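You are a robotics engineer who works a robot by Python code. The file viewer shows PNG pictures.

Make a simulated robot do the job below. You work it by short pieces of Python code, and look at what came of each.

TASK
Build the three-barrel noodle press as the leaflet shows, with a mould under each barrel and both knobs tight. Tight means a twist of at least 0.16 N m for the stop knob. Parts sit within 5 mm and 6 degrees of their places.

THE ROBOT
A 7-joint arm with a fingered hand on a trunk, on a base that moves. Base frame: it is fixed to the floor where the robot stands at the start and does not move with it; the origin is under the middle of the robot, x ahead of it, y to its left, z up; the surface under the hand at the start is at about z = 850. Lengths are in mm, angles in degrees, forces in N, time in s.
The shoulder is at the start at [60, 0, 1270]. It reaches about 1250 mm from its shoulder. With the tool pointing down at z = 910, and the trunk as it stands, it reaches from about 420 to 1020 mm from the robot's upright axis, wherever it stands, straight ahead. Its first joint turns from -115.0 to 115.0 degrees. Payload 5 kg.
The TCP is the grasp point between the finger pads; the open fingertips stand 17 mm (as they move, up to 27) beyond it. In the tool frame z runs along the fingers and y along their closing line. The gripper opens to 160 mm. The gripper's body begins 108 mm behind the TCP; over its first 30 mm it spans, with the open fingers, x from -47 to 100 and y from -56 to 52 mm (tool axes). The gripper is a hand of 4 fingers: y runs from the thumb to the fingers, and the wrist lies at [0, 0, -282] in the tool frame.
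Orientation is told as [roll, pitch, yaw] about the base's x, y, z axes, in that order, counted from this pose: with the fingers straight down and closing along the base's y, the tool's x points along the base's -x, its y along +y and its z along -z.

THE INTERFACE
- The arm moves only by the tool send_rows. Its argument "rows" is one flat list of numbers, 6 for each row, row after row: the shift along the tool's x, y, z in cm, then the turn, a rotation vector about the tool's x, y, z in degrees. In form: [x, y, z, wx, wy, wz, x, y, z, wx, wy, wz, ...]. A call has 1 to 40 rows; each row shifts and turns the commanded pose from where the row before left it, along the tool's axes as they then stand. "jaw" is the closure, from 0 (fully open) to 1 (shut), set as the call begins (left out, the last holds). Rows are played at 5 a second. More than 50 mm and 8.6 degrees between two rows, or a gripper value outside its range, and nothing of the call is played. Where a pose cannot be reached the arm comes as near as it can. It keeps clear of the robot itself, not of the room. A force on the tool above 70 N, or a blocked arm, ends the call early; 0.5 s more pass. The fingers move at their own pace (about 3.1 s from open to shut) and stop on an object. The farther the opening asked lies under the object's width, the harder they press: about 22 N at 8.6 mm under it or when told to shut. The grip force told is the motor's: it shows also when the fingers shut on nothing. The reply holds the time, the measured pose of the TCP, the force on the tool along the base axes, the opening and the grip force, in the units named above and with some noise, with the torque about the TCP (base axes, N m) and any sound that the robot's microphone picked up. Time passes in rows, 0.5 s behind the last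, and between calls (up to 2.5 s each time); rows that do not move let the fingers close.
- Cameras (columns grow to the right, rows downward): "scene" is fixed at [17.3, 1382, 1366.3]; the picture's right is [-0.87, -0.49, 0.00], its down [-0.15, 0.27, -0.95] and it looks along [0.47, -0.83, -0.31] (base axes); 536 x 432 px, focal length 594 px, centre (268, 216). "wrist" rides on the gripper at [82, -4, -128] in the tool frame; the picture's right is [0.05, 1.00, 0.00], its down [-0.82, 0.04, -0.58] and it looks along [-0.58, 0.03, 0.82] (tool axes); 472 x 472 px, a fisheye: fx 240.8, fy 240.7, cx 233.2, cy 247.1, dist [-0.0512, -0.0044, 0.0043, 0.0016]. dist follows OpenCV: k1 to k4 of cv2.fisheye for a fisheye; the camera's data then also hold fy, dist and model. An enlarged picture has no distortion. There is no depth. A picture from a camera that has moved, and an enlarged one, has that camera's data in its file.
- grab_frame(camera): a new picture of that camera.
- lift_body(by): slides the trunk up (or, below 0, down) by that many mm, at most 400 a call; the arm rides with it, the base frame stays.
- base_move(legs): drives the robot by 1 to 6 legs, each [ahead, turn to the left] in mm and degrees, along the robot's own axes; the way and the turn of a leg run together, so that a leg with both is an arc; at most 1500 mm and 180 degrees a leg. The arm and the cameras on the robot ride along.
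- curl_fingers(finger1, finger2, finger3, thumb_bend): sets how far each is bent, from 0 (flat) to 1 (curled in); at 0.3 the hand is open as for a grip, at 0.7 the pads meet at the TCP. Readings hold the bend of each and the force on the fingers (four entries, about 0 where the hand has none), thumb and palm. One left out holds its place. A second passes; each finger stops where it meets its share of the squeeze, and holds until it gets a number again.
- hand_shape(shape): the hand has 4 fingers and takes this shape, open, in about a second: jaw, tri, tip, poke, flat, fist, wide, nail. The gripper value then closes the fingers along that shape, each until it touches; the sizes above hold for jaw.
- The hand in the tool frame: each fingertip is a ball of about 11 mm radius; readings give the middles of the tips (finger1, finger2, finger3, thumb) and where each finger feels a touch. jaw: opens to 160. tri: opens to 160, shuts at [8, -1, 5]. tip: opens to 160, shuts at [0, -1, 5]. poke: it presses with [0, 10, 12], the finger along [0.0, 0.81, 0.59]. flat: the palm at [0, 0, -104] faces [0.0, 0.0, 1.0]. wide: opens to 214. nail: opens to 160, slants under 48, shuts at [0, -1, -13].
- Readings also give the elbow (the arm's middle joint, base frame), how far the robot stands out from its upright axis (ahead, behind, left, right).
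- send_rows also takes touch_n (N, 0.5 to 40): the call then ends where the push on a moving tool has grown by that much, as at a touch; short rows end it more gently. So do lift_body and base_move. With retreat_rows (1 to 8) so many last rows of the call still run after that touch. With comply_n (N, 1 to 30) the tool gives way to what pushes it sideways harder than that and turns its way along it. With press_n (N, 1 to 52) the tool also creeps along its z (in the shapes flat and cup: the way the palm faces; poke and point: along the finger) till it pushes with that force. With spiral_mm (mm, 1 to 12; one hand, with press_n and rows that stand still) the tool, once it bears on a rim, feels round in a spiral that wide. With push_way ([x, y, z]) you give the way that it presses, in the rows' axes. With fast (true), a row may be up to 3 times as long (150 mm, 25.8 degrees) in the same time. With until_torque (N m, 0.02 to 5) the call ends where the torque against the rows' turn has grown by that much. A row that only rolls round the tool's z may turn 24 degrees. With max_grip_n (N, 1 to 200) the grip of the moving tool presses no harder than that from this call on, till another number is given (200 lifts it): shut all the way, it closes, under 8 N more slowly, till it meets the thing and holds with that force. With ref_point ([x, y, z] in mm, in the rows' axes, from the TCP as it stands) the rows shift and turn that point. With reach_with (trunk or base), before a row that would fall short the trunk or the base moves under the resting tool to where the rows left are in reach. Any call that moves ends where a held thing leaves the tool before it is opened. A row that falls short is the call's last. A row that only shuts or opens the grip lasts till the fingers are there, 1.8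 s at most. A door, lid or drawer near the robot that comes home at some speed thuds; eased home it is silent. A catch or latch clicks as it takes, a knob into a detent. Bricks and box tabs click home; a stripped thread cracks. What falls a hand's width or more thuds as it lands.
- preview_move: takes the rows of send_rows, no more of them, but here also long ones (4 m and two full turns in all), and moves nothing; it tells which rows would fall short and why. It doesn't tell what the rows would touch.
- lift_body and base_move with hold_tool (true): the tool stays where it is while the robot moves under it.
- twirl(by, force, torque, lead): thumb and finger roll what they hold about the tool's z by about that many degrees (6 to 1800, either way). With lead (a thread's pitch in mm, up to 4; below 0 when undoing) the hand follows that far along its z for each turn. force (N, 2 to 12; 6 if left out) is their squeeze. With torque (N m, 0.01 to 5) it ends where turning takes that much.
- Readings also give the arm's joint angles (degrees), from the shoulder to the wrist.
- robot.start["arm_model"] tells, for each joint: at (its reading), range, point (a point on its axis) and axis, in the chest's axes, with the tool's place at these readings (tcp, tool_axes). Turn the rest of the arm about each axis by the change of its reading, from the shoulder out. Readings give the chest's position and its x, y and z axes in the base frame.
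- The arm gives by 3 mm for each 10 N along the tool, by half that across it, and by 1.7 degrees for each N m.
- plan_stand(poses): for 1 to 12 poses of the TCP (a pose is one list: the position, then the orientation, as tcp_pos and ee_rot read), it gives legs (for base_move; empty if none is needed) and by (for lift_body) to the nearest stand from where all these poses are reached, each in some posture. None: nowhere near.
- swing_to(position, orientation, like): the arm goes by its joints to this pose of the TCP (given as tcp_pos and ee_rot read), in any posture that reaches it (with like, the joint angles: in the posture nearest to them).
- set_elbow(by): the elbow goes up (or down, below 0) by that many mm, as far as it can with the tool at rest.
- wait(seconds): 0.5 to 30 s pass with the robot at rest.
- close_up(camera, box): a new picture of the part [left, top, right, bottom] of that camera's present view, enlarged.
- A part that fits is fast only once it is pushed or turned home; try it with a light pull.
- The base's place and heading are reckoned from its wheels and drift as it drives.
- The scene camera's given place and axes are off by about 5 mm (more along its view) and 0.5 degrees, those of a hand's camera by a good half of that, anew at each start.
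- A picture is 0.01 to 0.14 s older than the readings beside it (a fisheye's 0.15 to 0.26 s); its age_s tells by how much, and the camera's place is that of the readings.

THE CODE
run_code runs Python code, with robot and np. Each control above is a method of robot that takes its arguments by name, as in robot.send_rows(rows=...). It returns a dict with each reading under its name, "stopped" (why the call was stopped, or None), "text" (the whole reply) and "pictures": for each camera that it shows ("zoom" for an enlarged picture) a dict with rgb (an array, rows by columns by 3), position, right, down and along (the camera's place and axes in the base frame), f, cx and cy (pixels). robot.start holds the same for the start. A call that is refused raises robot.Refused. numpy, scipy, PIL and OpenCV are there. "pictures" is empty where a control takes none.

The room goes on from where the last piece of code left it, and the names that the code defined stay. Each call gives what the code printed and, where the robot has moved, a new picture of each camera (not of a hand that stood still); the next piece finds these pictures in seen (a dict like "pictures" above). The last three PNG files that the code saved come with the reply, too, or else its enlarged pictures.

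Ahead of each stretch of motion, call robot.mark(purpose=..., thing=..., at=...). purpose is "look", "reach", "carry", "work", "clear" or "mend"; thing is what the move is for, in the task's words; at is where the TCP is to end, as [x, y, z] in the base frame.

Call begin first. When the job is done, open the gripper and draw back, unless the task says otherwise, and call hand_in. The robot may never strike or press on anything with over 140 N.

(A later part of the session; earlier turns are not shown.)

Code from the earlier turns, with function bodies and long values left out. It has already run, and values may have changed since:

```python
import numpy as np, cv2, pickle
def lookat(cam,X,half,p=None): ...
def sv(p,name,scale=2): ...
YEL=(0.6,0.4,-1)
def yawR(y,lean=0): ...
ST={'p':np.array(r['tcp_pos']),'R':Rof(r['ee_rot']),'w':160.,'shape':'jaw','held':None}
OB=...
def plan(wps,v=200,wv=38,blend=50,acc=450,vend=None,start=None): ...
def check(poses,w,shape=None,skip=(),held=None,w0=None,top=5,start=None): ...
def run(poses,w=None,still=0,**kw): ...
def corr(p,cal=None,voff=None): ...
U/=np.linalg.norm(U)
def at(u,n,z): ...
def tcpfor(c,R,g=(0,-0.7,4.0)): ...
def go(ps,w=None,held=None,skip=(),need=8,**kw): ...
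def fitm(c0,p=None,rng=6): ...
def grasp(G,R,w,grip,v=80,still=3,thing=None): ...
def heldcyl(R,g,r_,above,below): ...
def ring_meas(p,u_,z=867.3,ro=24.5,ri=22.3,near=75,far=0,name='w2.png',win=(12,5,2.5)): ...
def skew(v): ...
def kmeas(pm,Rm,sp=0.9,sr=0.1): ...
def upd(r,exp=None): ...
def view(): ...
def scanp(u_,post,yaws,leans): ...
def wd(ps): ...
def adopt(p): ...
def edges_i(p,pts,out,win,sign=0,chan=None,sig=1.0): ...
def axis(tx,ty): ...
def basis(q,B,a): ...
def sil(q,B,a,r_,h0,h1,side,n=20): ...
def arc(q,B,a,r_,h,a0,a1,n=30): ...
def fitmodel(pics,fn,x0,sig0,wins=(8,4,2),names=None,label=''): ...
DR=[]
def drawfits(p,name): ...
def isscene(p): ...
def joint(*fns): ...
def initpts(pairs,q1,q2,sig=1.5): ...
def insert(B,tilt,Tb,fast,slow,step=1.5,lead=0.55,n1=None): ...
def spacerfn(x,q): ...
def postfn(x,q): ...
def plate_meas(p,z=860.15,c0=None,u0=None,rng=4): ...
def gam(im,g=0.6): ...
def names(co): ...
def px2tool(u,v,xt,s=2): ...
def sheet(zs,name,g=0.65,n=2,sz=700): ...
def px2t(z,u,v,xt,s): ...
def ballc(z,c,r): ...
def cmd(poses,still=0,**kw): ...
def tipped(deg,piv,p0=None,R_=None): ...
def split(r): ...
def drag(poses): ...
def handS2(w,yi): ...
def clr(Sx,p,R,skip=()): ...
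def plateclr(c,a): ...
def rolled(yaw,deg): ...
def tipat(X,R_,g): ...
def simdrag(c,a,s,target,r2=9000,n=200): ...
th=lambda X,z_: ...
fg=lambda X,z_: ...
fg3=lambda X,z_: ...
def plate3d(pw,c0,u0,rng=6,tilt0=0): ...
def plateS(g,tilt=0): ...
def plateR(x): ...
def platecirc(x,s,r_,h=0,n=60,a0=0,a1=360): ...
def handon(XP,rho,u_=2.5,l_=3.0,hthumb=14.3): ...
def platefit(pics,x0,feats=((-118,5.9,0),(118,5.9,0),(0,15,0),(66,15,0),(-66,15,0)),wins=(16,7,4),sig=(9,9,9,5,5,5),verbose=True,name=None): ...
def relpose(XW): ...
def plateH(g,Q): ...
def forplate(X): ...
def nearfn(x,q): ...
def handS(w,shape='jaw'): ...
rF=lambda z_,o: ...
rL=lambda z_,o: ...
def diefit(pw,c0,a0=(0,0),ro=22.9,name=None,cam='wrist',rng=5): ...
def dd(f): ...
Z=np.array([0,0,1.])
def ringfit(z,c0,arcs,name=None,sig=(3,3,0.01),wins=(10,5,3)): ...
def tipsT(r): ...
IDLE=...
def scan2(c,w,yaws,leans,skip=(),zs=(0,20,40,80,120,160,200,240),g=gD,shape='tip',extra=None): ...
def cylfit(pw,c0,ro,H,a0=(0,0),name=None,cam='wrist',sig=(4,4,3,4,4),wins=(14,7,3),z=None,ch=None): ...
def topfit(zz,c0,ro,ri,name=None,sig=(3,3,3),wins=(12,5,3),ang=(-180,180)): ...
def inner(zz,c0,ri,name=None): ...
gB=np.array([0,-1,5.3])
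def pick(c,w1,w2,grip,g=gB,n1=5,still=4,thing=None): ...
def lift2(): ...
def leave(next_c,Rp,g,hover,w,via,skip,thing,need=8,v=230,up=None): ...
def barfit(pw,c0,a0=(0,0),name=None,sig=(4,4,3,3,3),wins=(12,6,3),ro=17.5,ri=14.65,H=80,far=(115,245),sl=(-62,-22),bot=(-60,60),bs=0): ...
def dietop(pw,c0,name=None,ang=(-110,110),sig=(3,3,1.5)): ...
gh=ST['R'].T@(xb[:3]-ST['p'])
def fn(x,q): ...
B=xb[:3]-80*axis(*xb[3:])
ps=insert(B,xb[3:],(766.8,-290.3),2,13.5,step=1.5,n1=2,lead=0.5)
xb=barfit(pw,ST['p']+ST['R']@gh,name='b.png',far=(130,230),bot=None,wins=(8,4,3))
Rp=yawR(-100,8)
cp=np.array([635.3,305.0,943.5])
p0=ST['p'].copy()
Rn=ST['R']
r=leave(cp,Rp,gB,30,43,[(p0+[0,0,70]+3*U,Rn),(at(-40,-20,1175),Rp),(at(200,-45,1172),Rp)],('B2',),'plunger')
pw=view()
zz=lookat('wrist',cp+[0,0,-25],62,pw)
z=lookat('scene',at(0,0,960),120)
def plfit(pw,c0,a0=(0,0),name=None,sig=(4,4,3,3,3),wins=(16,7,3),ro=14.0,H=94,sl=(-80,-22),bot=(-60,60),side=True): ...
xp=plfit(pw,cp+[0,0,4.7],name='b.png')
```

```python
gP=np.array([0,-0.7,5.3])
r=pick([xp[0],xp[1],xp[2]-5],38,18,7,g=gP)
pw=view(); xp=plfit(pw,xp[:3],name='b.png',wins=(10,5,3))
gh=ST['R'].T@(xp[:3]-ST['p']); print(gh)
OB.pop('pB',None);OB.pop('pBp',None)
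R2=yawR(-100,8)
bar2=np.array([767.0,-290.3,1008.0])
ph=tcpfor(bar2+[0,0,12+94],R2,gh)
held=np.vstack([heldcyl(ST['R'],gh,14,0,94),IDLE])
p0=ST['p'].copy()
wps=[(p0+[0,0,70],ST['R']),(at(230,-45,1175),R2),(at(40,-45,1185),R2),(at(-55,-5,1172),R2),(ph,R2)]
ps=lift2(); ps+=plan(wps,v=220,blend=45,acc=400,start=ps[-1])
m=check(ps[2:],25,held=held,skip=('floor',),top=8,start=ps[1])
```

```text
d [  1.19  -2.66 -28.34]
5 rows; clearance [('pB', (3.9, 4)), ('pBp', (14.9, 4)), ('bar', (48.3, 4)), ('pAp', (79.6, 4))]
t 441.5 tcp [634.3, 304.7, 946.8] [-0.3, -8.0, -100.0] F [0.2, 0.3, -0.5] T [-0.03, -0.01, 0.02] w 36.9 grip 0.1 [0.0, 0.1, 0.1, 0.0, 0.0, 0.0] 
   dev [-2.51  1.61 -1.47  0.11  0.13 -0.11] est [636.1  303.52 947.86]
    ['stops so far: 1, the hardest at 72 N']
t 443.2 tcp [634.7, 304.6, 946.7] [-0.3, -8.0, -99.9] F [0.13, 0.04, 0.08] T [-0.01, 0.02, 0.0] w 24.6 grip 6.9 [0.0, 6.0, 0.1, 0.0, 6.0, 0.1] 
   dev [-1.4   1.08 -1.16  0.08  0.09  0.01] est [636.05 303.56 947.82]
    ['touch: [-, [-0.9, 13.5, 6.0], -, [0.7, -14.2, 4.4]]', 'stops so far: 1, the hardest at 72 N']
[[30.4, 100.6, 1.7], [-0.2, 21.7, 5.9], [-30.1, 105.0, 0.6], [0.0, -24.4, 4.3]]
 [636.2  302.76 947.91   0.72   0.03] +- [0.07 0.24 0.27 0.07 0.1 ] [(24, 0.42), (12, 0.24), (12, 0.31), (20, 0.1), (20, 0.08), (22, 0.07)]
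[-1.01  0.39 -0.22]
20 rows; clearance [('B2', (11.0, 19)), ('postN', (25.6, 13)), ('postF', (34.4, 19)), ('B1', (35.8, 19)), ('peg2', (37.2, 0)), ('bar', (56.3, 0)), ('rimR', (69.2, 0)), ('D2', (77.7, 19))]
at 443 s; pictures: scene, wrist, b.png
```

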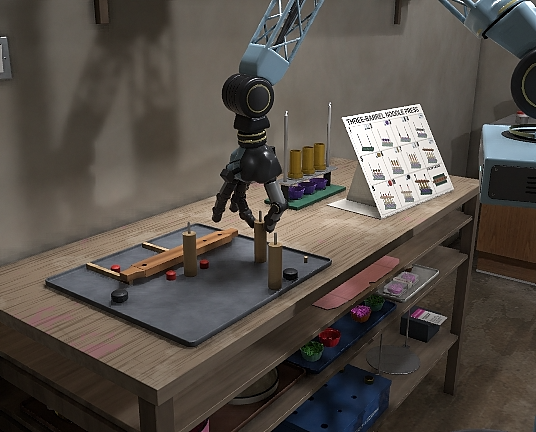

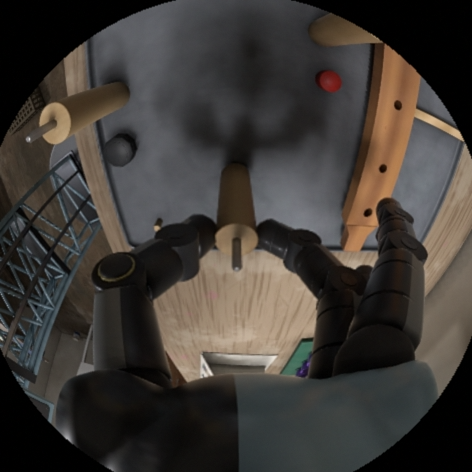

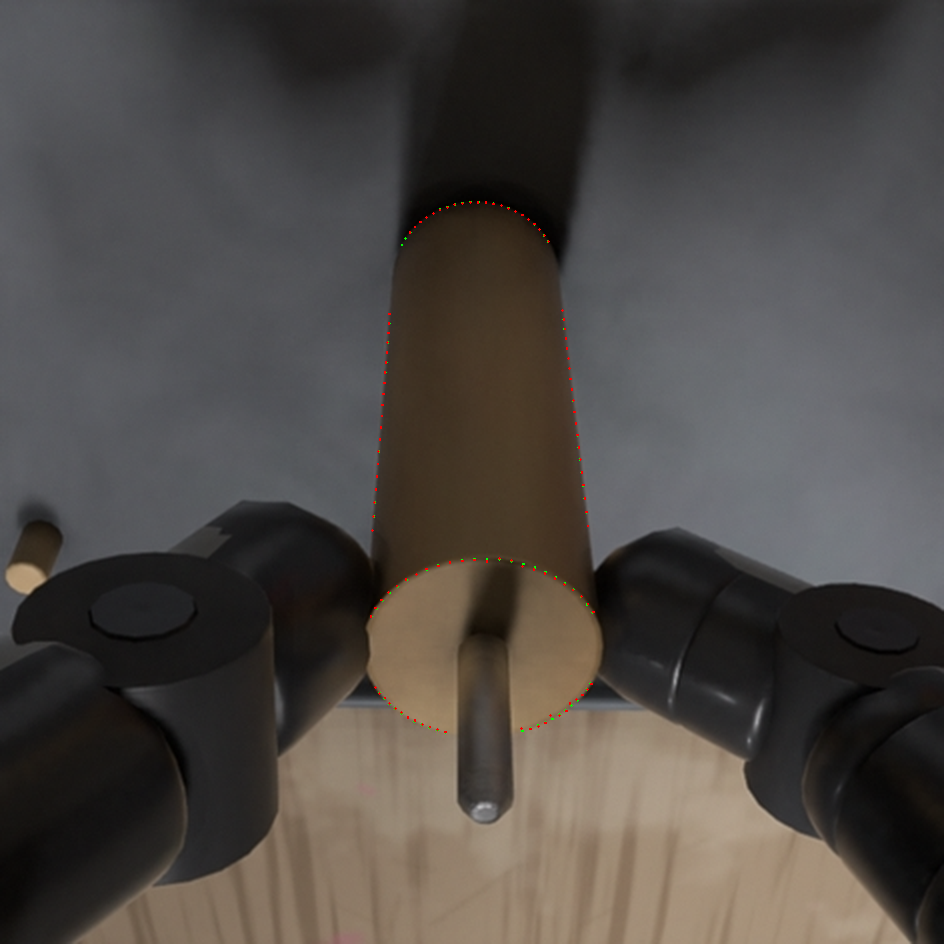

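```python
robot.mark(purpose='carry',thing='plunger',at=(ph-[0,0,92]).tolist())
r=go(ps,held=held,need=-2,still=6)
pw=view()
xp=plfit(pw,ST['p']+ST['R']@gh,name='b.png',wins=(16,6,3)); print(ST['R'].T@(xp[:3]-ST['p']))
def btop(pw,c0,name=None,ang=(-110,110),ang2=(-90,90),sig=(3,3,1.5),wins=(14,5,3)):
    zz=lookat('wrist',c0,32,pw)
    def fn(x,q): return [(arc(q,x[:3],Z,17.5,0,*ang,50),-1,YEL),(arc(q,x[:3],Z,14.65,0,*ang2,40),1,YEL)]
    DR.clear(); x_=fitmodel([zz],fn,list(c0),sig,wins=wins)
    if name: drawfits(zz,name)
    return x_
xt=btop(pw,bar2,'t.png')
B=xp[:3]-94*axis(*xp[3:]); print(B)
```

```text
22 rows; clearance [('B2', (11.0, 21)), ('postN', (25.6, 15)), ('postF', (34.4, 21)), ('B1', (35.8, 21)), ('peg2', (37.2, 0))]
wrist high: max z 1463, max n 800
t 448.9 tcp [767.6, -290.7, 1114.2] [0.1, -8.4, -100.0] F [0.05, -0.11, -0.7] T [0.02, 0.04, 0.02] w 24.5 grip 7.0 [0.1, 5.8, 0.0, 0.0, 5.8, 0.1] 
   dev [ 0.82 -1.42  0.56 -0.41 -0.03  0.01] est [ 767.18 -289.85 1114.12]
    ['touch: [-, [-0.1, 13.8, 5.7], -, [0.5, -12.5, 4.6]]', 'stops so far: 1, the hardest at 72 N']
 [ 767.52 -289.69 1115.7     0.73    0.66] +- [0.06 0.22 0.25 0.07 0.09] [(24, 0.26), (12, 0.08), (12, 0.08), (20, 0.14), (20, 0.24), (24, 0.12)]
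[ 0.06  0.55 -1.18]
 [ 766.89 -290.02 1006.82] +- [0.03 0.15 0.4 ] [(50, 0.31), (40, 0.37)]
[ 766.32 -290.78 1021.71]
at 449 s; pictures: scene, wrist, b.png, t.png
```

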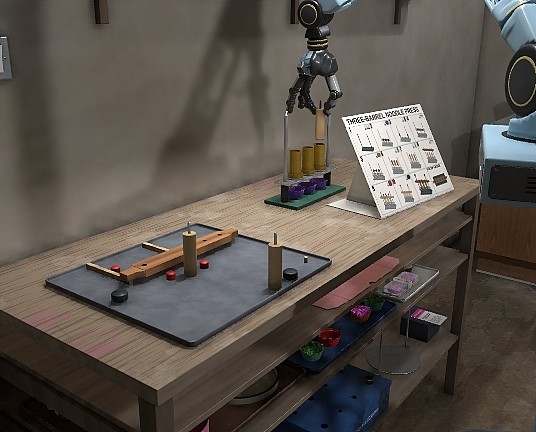

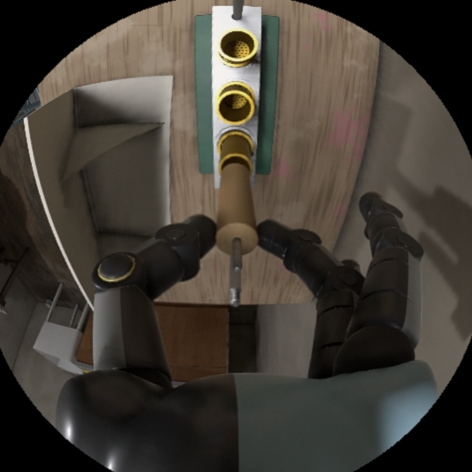

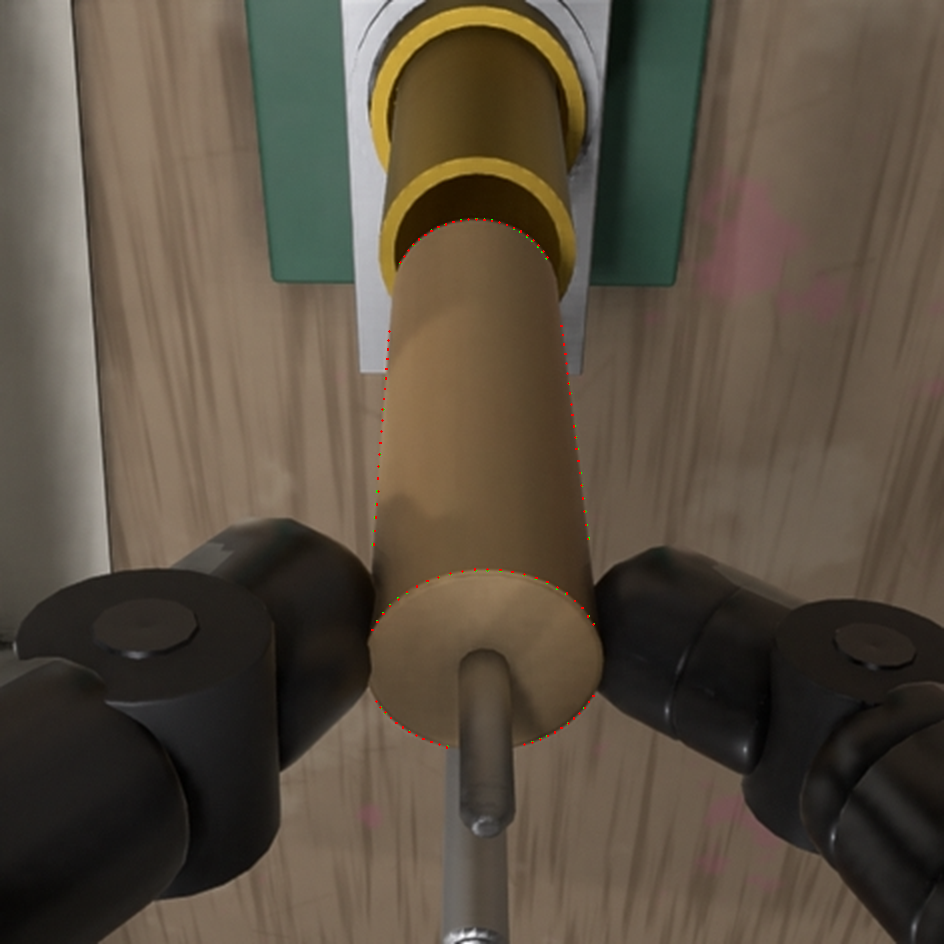

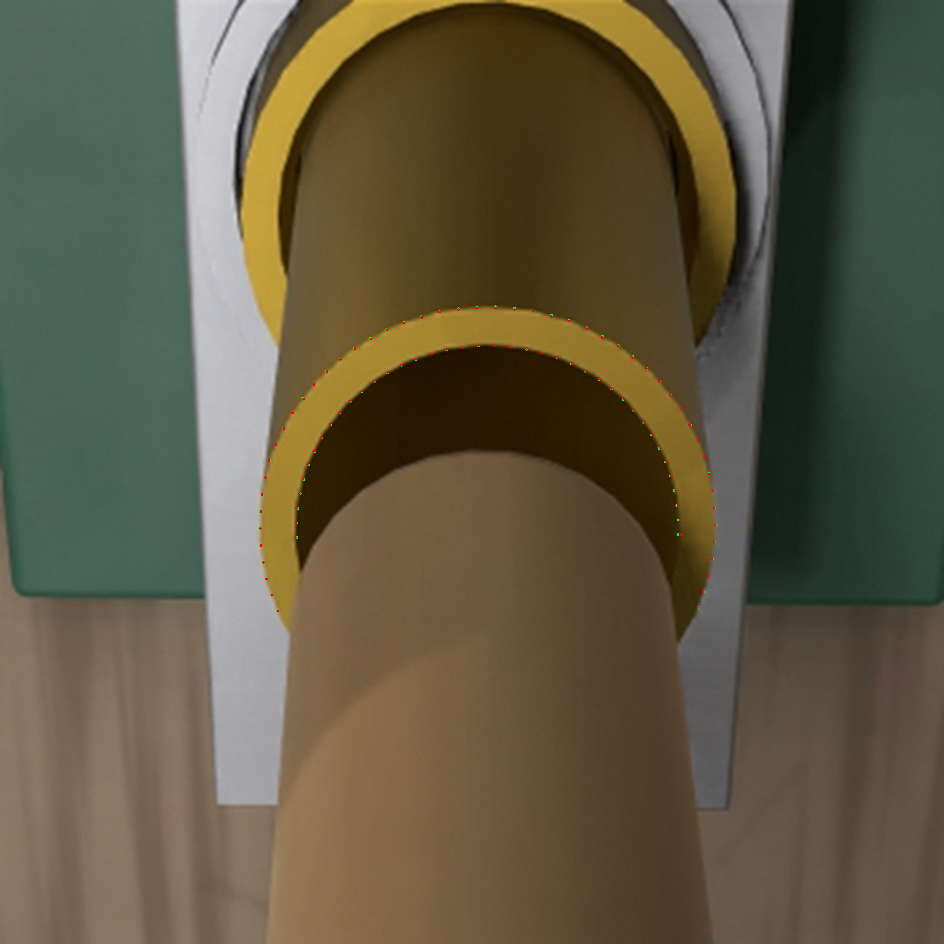

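```python
def joint_pb(pw,xp,bt,name='j',H=94):
    zs_=lookat('scene',np.array(bt)+[0,0,12],42)
    z1=lookat('wrist',xp[:3]-[0,0,28],56,pw); z2=lookat('wrist',bt,32,pw)
    qs=corr(zs_); e1=np.array(qs['right']);e2=np.array(qs['down'])
    ps_=np.array(qs['position'])
    def fn(x,q):
        a=axis(x[3],x[4]);P=x[:3];Bt=x[5:8]
        if np.linalg.norm(np.array(q['position'])-ps_)<50:
            o=x[8]*e1+x[9]*e2; P=P+o;Bt=Bt+o
            return [(arc(q,P,a,14,-H,-70,70,24),0,None),(sil(q,P,a,14,-H+3,-H+22,1),0,None),(sil(q,P,a,14,-H+3,-H+22,-1),0,None),
                    (arc(q,Bt,Z,17.5,0,115,245,24),-1,YEL),(sil(q,Bt,Z,17.5,-25,-3,1),0,None),(sil(q,Bt,Z,17.5,-25,-3,-1),0,None)]
        if abs(q['f']-corr(z1)['f'])<1e-6 and np.allclose(q['along'],corr(z1)['along']):
            return [(arc(q,P,a,14,0,-65,65,24),0,None),(arc(q,P,a,14,0,112,160,12),0,None),(arc(q,P,a,14,0,-160,-112,12),0,None),(sil(q,P,a,14,-80,-22,1),0,None),(sil(q,P,a,14,-80,-22,-1),0,None),(arc(q,P,a,14,-H,-60,60,24),0,None)]
        return [(arc(q,Bt,Z,17.5,0,-110,110,50),-1,YEL),(arc(q,Bt,Z,14.65,0,-85,85,40),1,YEL)]
    DR.clear(); x_=fitmodel([z1,z2,zs_],fn,[*xp,*bt,0,0],(3,3,3,2,2,3,3,3,3,3),wins=(10,6,3))
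    drawfits(zs_,name+'.png')
    B=x_[:3]-H*axis(*x_[3:5]); print('plunger bottom',B,'barrel',x_[5:8],'need',x_[5:8]-B)
    return x_,B
xj,B=joint_pb(pw,xp,xt)
```

```text
[ 767.51 -289.57 1115.79    0.63    0.64  766.84 -290.07 1006.63   -0.15   -0.6 ] +- [0.06 0.19 0.22 0.06 0.08 0.03 0.09 0.21 0.06 0.2 ] [(24, 0.31), (12, 0.11), (12, 0.11), (20, 0.25), (20, 0.54), (24, 0.2), (50, 0.24), (40, 0.41), (20, 0.34), (20, 0.81), (20, 0.23), (24, 0.37), (20, 0.31), (18, 0.79)]
plunger bottom [ 766.48 -290.62 1021.81] barrel [ 766.84 -290.07 1006.63] need [  0.37   0.55 -15.18]
at 449 s; pictures: j.png
```

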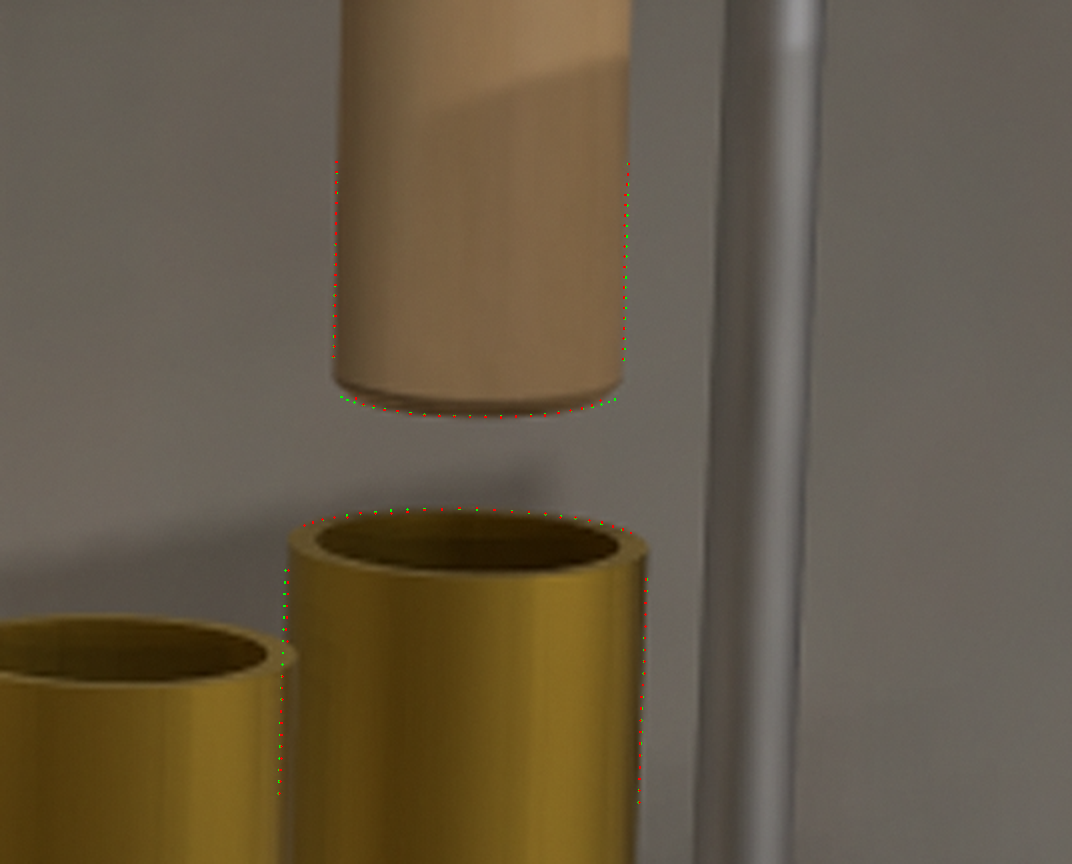

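```python
def plunge(B,tilt,Tb,gap,total):
    ps=insert(B,tilt,Tb,gap-2,0,n1=3,lead=0.66)
    p_,R_=ps[-1]; dz=0
    steps=[2,2,2,3,4]; rest=total-(gap-2)-sum(steps)-8
    n=int(np.ceil(rest/5)); steps+= [rest/n]*n+[3,2,1.5,1.5]
    for s_ in steps:
        dz+=s_; ps.append((p_-[0,0,dz],R_))
    return ps
ps=plunge(B,xj[3:5],xj[5:7]+[0,0.2],15.2,94)
check(ps,25,held=IDLE,skip=('floor',),top=4)
r=run(ps,touch_n=3); print(r['stopped'])
pw=view(); xp=plfit(pw,ST['p']+ST['R']@gh,name='b.png',wins=(10,5,3),bot=None,sl=(-12,-8),sig=(3,3,3,.3,.3))
z=lookat('scene',at(-66,0,1010),70); sv(z,'s.png',1)
```

```text
24 rows; clearance [('B2', (-2.8, 23)), ('postF', (15.7, 23)), ('B1', (40.6, 23)), ('postN', (54.2, 23))]
t 454.2 tcp [766.4, -290.7, 1021.3] [0.5, -7.3, -100.0] F [-0.1, -0.5, -0.6] T [0.01, 0.04, -0.03] w 24.5 grip 7.3 [0.0, 5.9, 0.0, 0.0, 5.7, 0.0] 
   dev [ 0.11 -0.6   0.76  0.16  0.08  0.04] est [ 766.32 -290.28 1020.79]
    ['touch: [-, [-0.7, 15.2, 6.3], -, [1.2, -12.8, 4.3]]', 'stops so far: 1, the hardest at 72 N']
None
 [ 767.07 -290.15 1021.68    0.28    0.54] +- [0.06 0.33 0.38 0.24 0.27] [(24, 0.46), (12, 0.14), (12, 0.43), (10, 3.0), (20, 0.55)]
at 454 s; pictures: scene, wrist, b.png, s.png
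```

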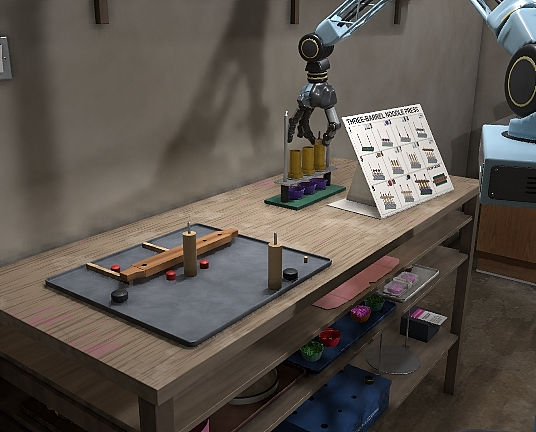

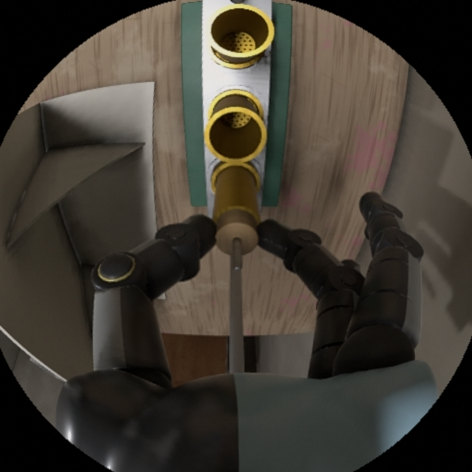

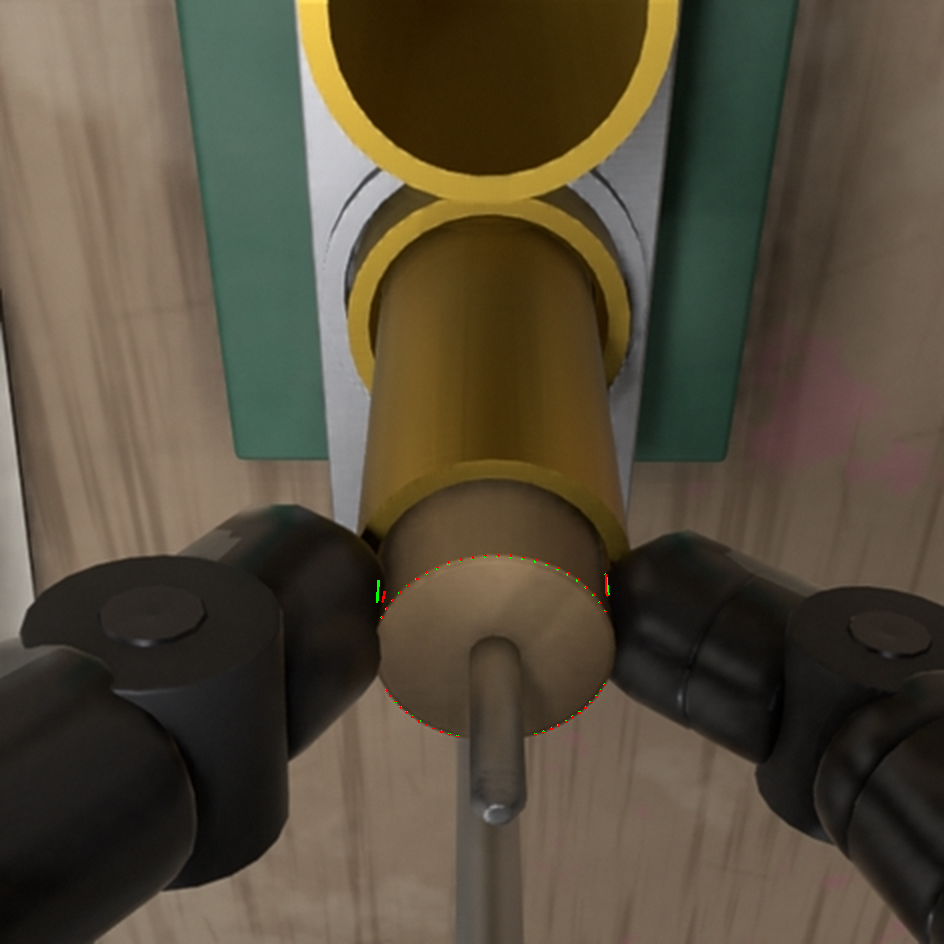

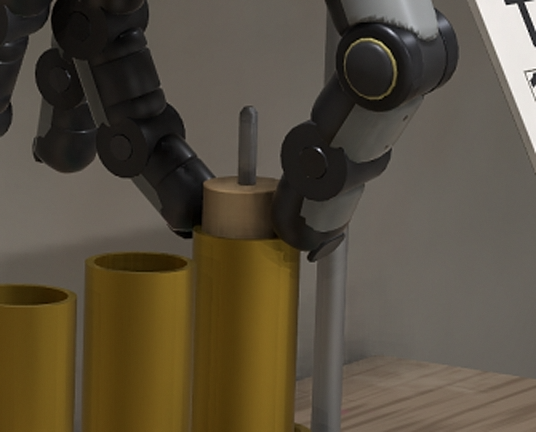

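```python
OB['P2']=(767.0,-290.4,14,1008,1022); OB['P2p']=(767.0,-290.4,3,1022,1047)
Rp=yawR(-50,0); cp=np.array([539.5,408.5,943.5])
p0=ST['p'].copy(); Rn=ST['R']
r=leave(cp,Rp,gP,30,40,[(p0+[0,0,80]+3*U,Rn),(at(-40,-20,1175),Rn),(at(200,-55,1172),yawR(-80,5))],('B2','P2'),'plunger')
pw=view()
xp=plfit(pw,cp+[0,0,4.7],name='b.png',wins=(22,8,3))
z=lookat('scene',at(0,0,990),120); sv(z,'s.png',1)
```

```text
26 rows; clearance [('P2p', (11.1, 0)), ('pAp', (15.8, 25)), ('postF', (15.9, 1)), ('pA', (18.4, 25)), ('postN', (26.0, 9))]
wrist high: max z 1454, max n 785
t 461.5 tcp [539.8, 408.9, 978.8] [-0.2, -0.3, -49.9] F [-0.1, 0.2, -0.2] T [0.01, 0.0, -0.02] w 39.5 grip 0.0 [0.0, 0.1, 0.0, 0.1, 0.0, 0.1] 
   dev [-0.24 -0.05  0.   -0.36 -0.04  0.1 ] est [539.85 408.88 978.58]
    ['stops so far: 1, the hardest at 72 N']
 [541.04 408.55 946.73  -0.06   0.1 ] +- [0.11 0.12 0.29 0.06 0.06] [(21, 0.23), (12, 0.22), (12, 0.19), (20, 0.3), (20, 0.33), (23, 0.16)]
at 462 s; pictures: scene, wrist, b.png, s.png
```

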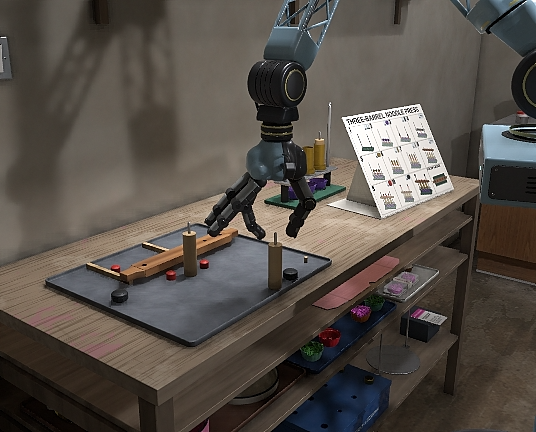

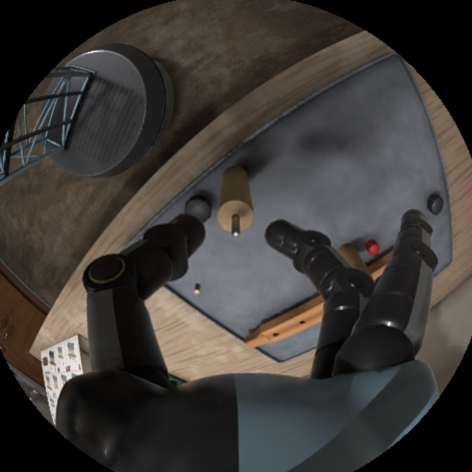

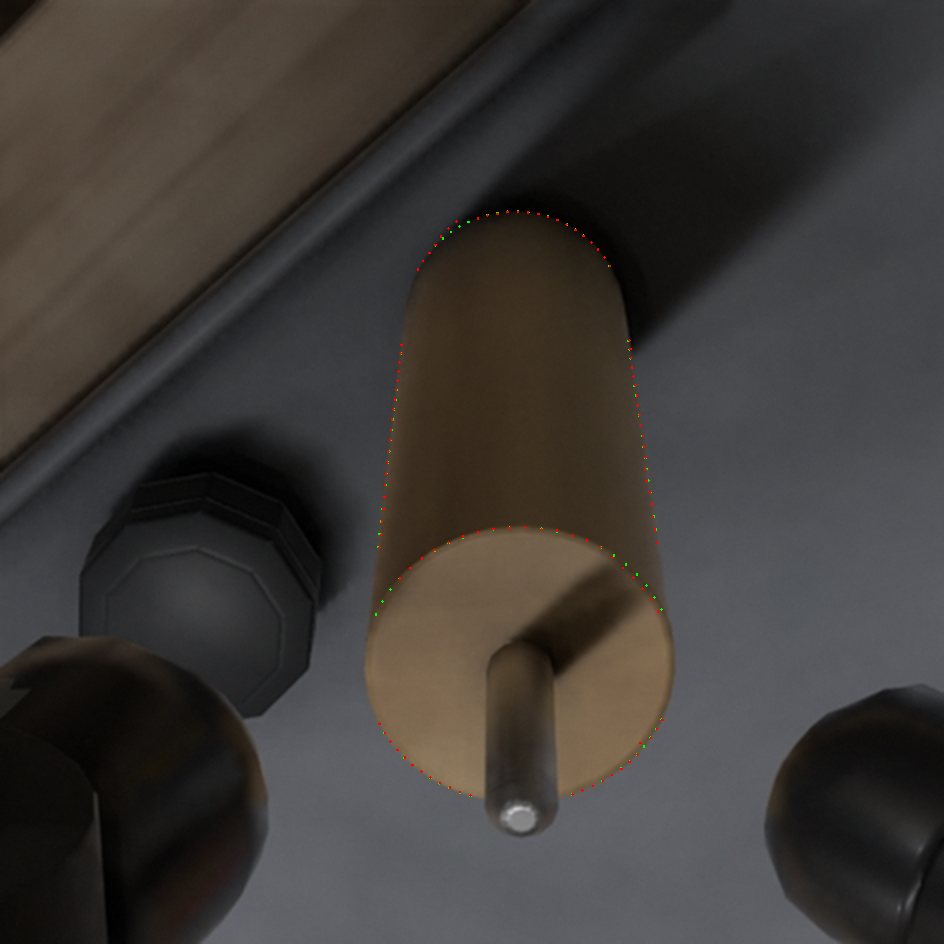

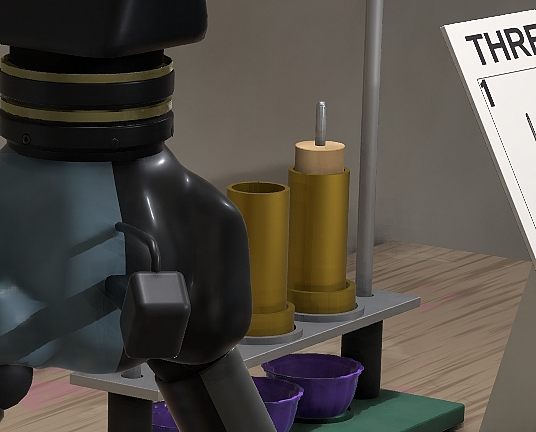

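```python
r=pick([xp[0],xp[1],xp[2]-4.3],40,18,7,g=gP)
pw=view(); xp=plfit(pw,xp[:3],name='b.png',wins=(10,5,3))
gh=ST['R'].T@(xp[:3]-ST['p']); print(gh)
OB.pop('pA',None);OB.pop('pAp',None)
R1=yawR(-60,0)
bar1=np.array([775.0,-225.2,1007.3])
ph=tcpfor(bar1+[0,0,11+94],R1,gh)
held=np.vstack([heldcyl(ST['R'],gh,14,0,95),IDLE])
p0=ST['p'].copy()
wps=[(p0+[0,0,80],ST['R']),(at(230,-60,1172),R1),(at(60,-45,1180),R1),(at(3,-4,1165),R1),(ph,R1)]
ps=lift2(); ps+=plan(wps,v=220,blend=45,acc=400,start=ps[-1])
m=check(ps[2:],25,held=held,skip=('floor',),top=8,start=ps[1])
```

```text
d [  1.06  -0.14 -31.22]
5 rows; clearance [('pA', (6.0, 4)), ('pAp', (16.4, 0)), ('pC', (49.5, 4)), ('pCp', (59.0, 4))]
t 463.0 tcp [540.6, 410.5, 949.2] [-0.2, -0.3, -49.9] F [-1.0, 0.5, 0.0] T [0.03, -0.02, -0.01] w 39.5 grip 0.0 [0.0, 0.0, 0.0, 0.0, 0.0, 0.0] 
   dev [-0.97  1.49  1.47 -0.21 -0.02  0.07] est [541.29 409.39 948.13]
    ['stops so far: 1, the hardest at 72 N']
t 464.9 tcp [540.8, 410.6, 948.8] [-0.2, -0.3, -49.9] F [-0.16, -0.18, -0.01] T [0.02, 0.01, -0.04] w 25.9 grip 7.0 [0.1, 6.1, 0.1, 0.0, 6.0, 0.0] 
   dev [-0.49  1.21  0.67 -0.16 -0.02  0.05] est [541.27 409.43 948.15]
    ['touch: [-, [-0.4, 13.8, 5.6], -, [-1.2, -14.2, 4.3]]', 'stops so far: 1, the hardest at 72 N']
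[[30.1, 101.7, 2.1], [0.1, 21.7, 5.7], [-30.3, 101.1, 1.8], [0.2, -24.3, 3.2]]
 [542.08 409.14 947.87   0.79   0.84] +- [0.11 0.11 0.22 0.06 0.06] [(24, 0.24), (12, 0.13), (12, 0.12), (20, 0.21), (20, 0.26), (23, 0.16)]
[-1.    0.01  0.22]
21 rows; clearance [('B1', (8.3, 20)), ('rimF', (10.3, 0)), ('k1', (22.2, 0)), ('postN', (30.9, 15)), ('B0', (34.4, 20)), ('B2', (36.1, 20)), ('P2', (38.2, 20)), ('P2p', (49.1, 20))]
at 465 s; pictures: scene, wrist, b.png
```

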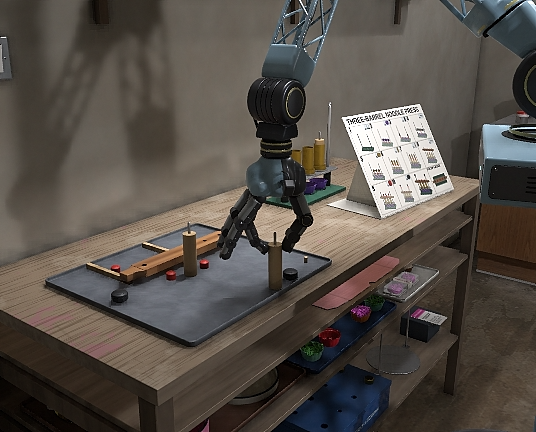

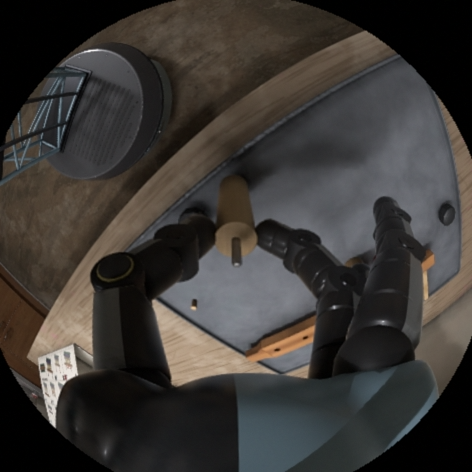

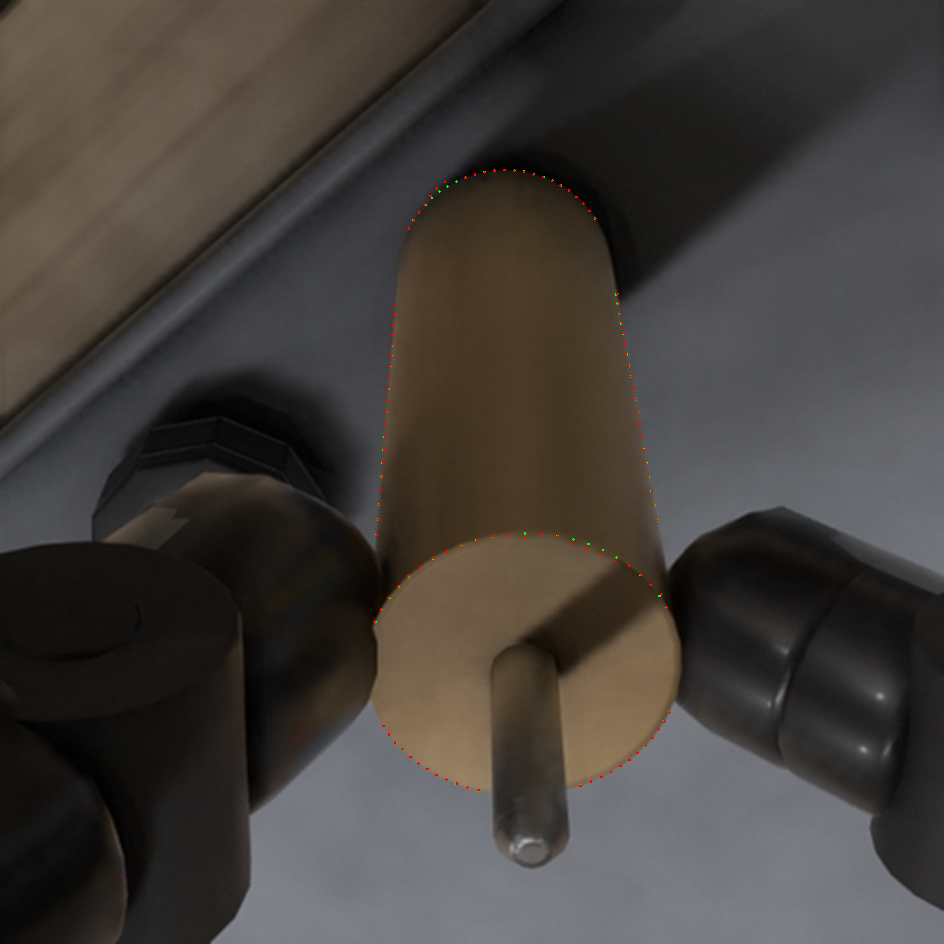

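```python
ph=ph+[0,0,2]
wps[-1]=(ph,R1)
ps=lift2(); ps+=plan(wps,v=220,blend=45,acc=400,start=ps[-1])
robot.mark(purpose='carry',thing='plunger',at=(ph-[0,0,92]).tolist())
r=go(ps,held=held,need=-2,still=6)
pw=view()
xp=plfit(pw,ST['p']+ST['R']@gh,a0=(1,0.5),name='b.png',wins=(16,6,3)); print(ST['R'].T@(xp[:3]-ST['p']))
xt=btop(pw,bar1,'t.png')
xj,B=joint_pb(pw,xp,xt)
```

```text
23 rows; clearance [('rimF', (9.5, 0)), ('B1', (10.3, 22)), ('k1', (22.2, 0)), ('postN', (30.9, 17)), ('B0', (35.0, 22))]
wrist high: max z 1460, max n 798
t 470.9 tcp [773.1, -226.7, 1113.2] [0.3, 0.0, -59.9] F [0.16, 0.17, -0.43] T [0.0, 0.01, 0.02] w 25.6 grip 6.7 [0.1, 5.8, 0.1, 0.0, 5.7, 0.1] 
   dev [-1.4  -2.36 -1.32  0.15 -0.26  0.1 ] est [ 773.74 -225.48 1113.78]
    ['touch: [-, [-0.1, 14.1, 5.8], -, [-2.2, -13.8, 4.1]]', 'stops so far: 1, the hardest at 72 N']
 [ 774.39 -226.25 1113.      0.7     0.58] +- [0.11 0.14 0.29 0.07 0.07] [(24, 0.11), (12, 1.1), (12, 0.23), (20, 0.24), (19, 0.26), (23, 0.14)]
[-0.96  0.28  0.66]
 [ 774.14 -224.92 1006.82] +- [0.07 0.1  0.42] [(49, 0.31), (38, 0.46)]
 [ 774.21 -226.07 1113.4     0.62    0.62  774.26 -225.1  1006.02    0.3    -1.22] +- [0.1  0.13 0.27 0.06 0.06 0.05 0.06 0.26 0.04 0.24] [(24, 0.15), (12, 1.05), (12, 0.67), (20, 0.14), (20, 0.16), (23, 0.18), (49, 0.36), (39, 0.51), (20, 0.45), (20, 0.17), (20, 0.22), (24, 0.18), (20, 0.54), (20, 0.3)]
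plunger bottom [ 773.19 -227.09 1019.41] barrel [ 774.26 -225.1  1006.02] need [  1.08   1.99 -13.39]
at 471 s; pictures: scene, wrist, b.png, t.png, j.png
```

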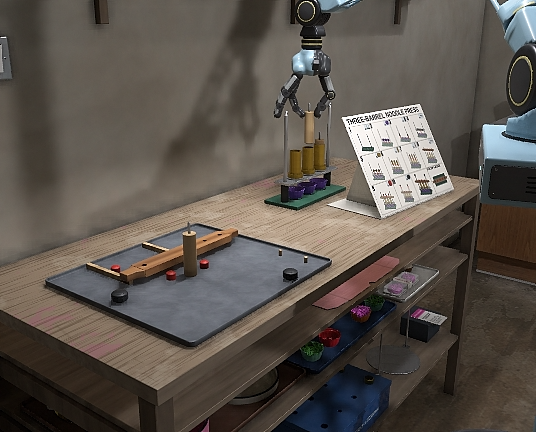

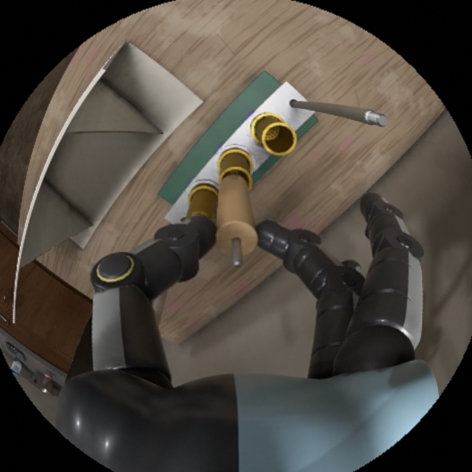

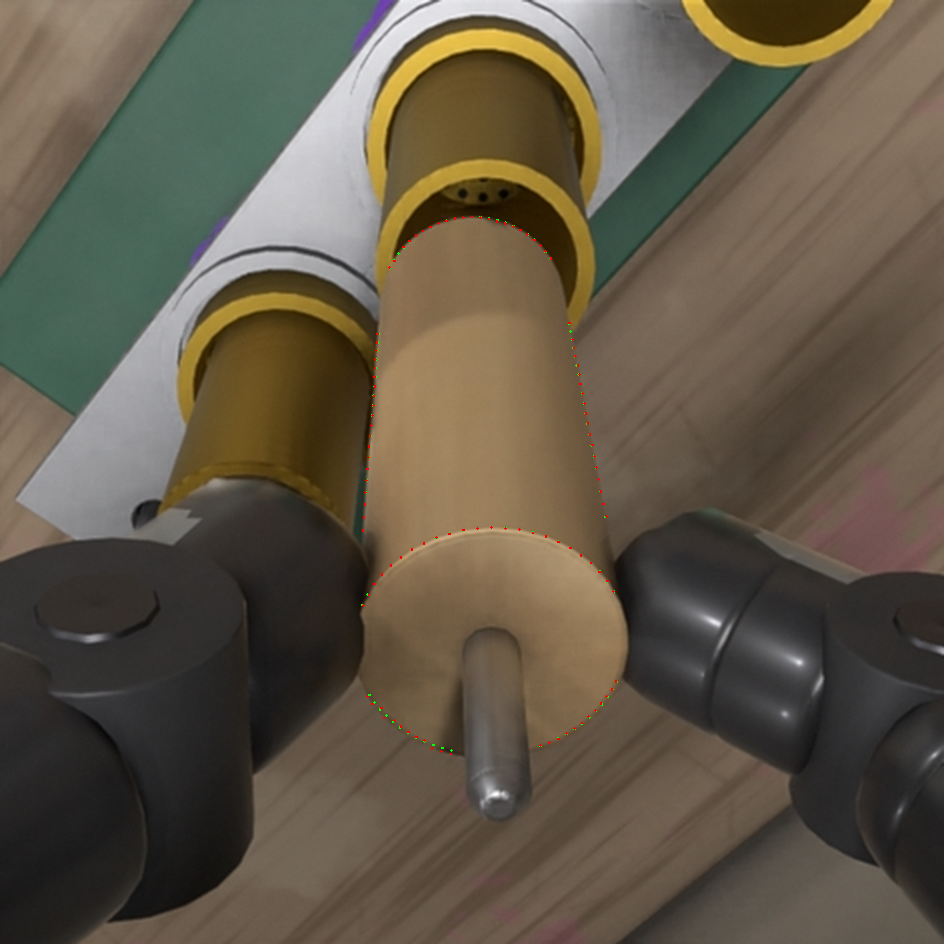

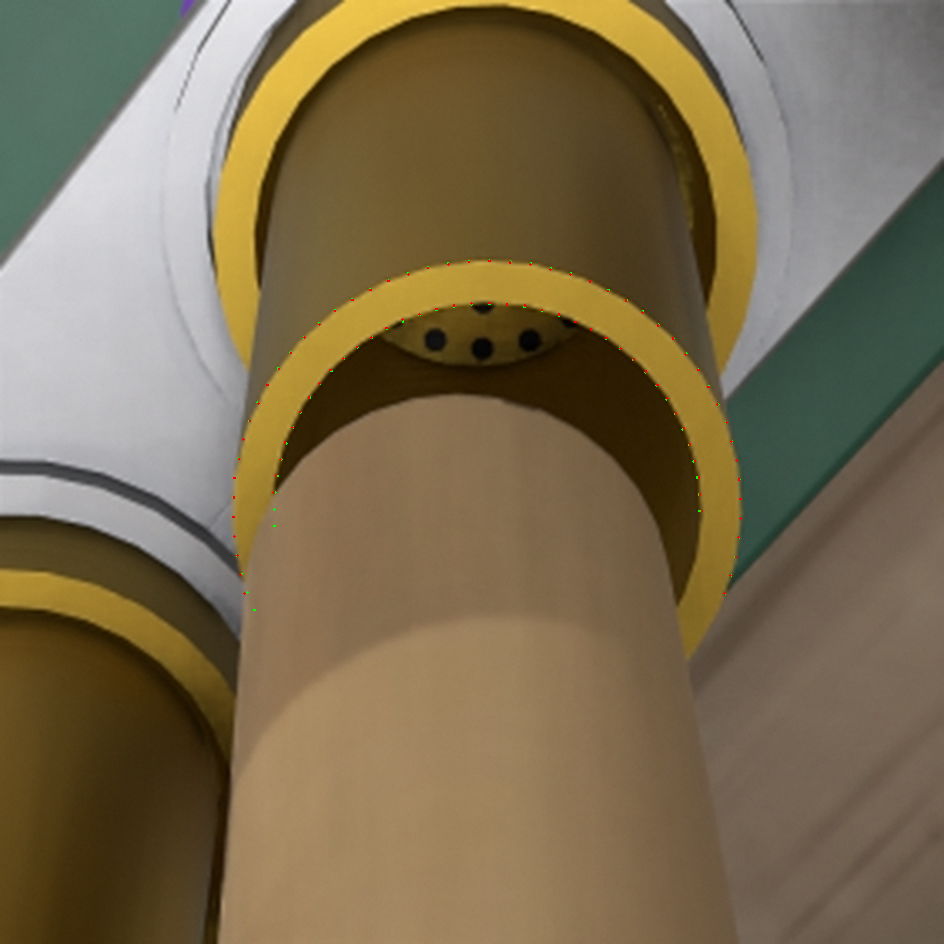

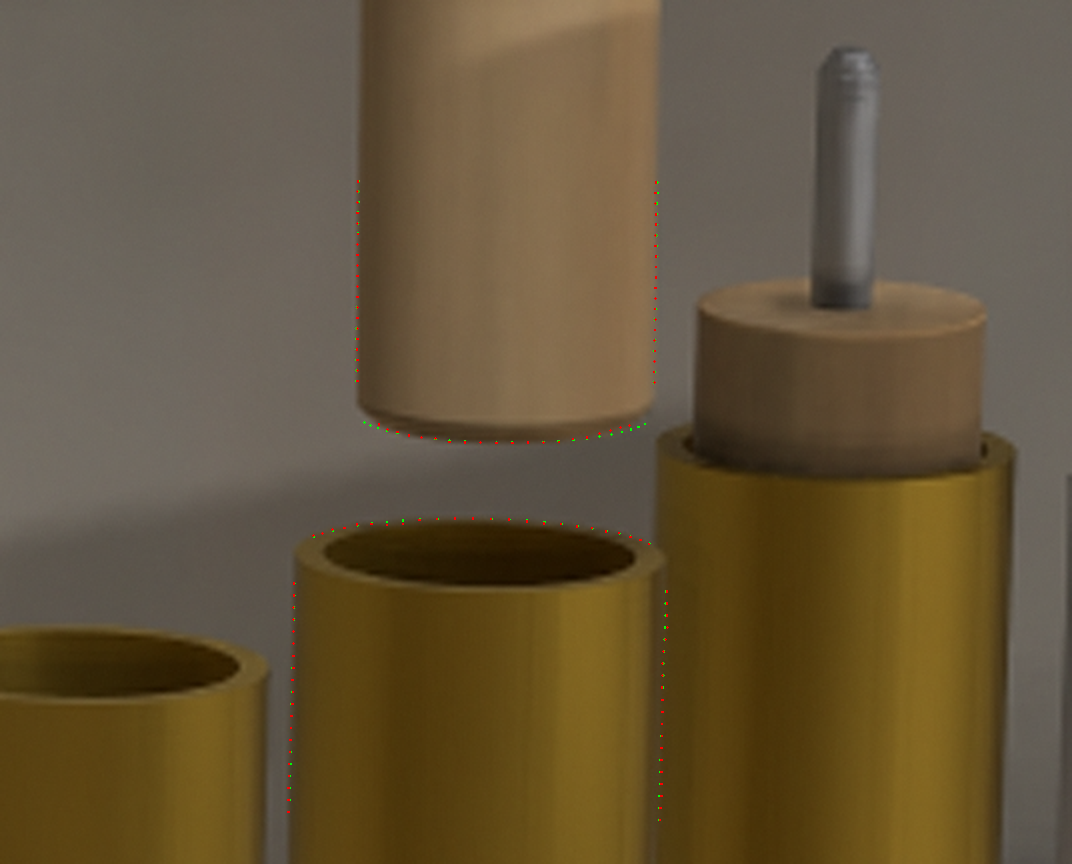

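```python
ps=plunge(B,xj[3:5],xj[5:7],13.4,93)
r=run(ps,touch_n=3); print(r['stopped'])
pw=view(); xp=plfit(pw,ST['p']+ST['R']@gh,name='b.png',wins=(10,5,3),bot=None,sl=(-12,-8),sig=(3,3,3,.3,.3))
z=lookat('scene',at(0,0,1010),70); sv(z,'s.png',1)
```

```text
t 476.7 tcp [773.4, -225.2, 1019.8] [1.1, 0.3, -59.9] F [0.5, 0.4, 0.8] T [0.0, 0.0, 0.0] w 25.8 grip 6.9 [0.0, 6.4, 0.0, 0.1, 6.4, 0.0] STOP: stopped in row 25: the force on the tool changed by as much as was asked; the commanded po
   dev [-0.33 -0.61 -0.88  0.06 -0.03  0.01] est [ 773.59 -224.83 1019.8 ]
    ['touch: [-, [-0.2, 13.7, 5.6], -, [-0.9, -13.6, 4.3]]', 'stops so far: 1, the hardest at 72 N']
stopped in row 25: the force on the tool changed by as much as was asked; the commanded pose now lies on the row's line, as far along as the tool got
 [ 774.22 -225.65 1019.1     0.26    0.35] +- [0.16 0.2  0.39 0.25 0.27] [(24, 0.32), (12, 1.15), (12, 0.11), (5, 0.54), (11, 2.06)]
at 477 s; pictures: scene, wrist, b.png, s.png
```

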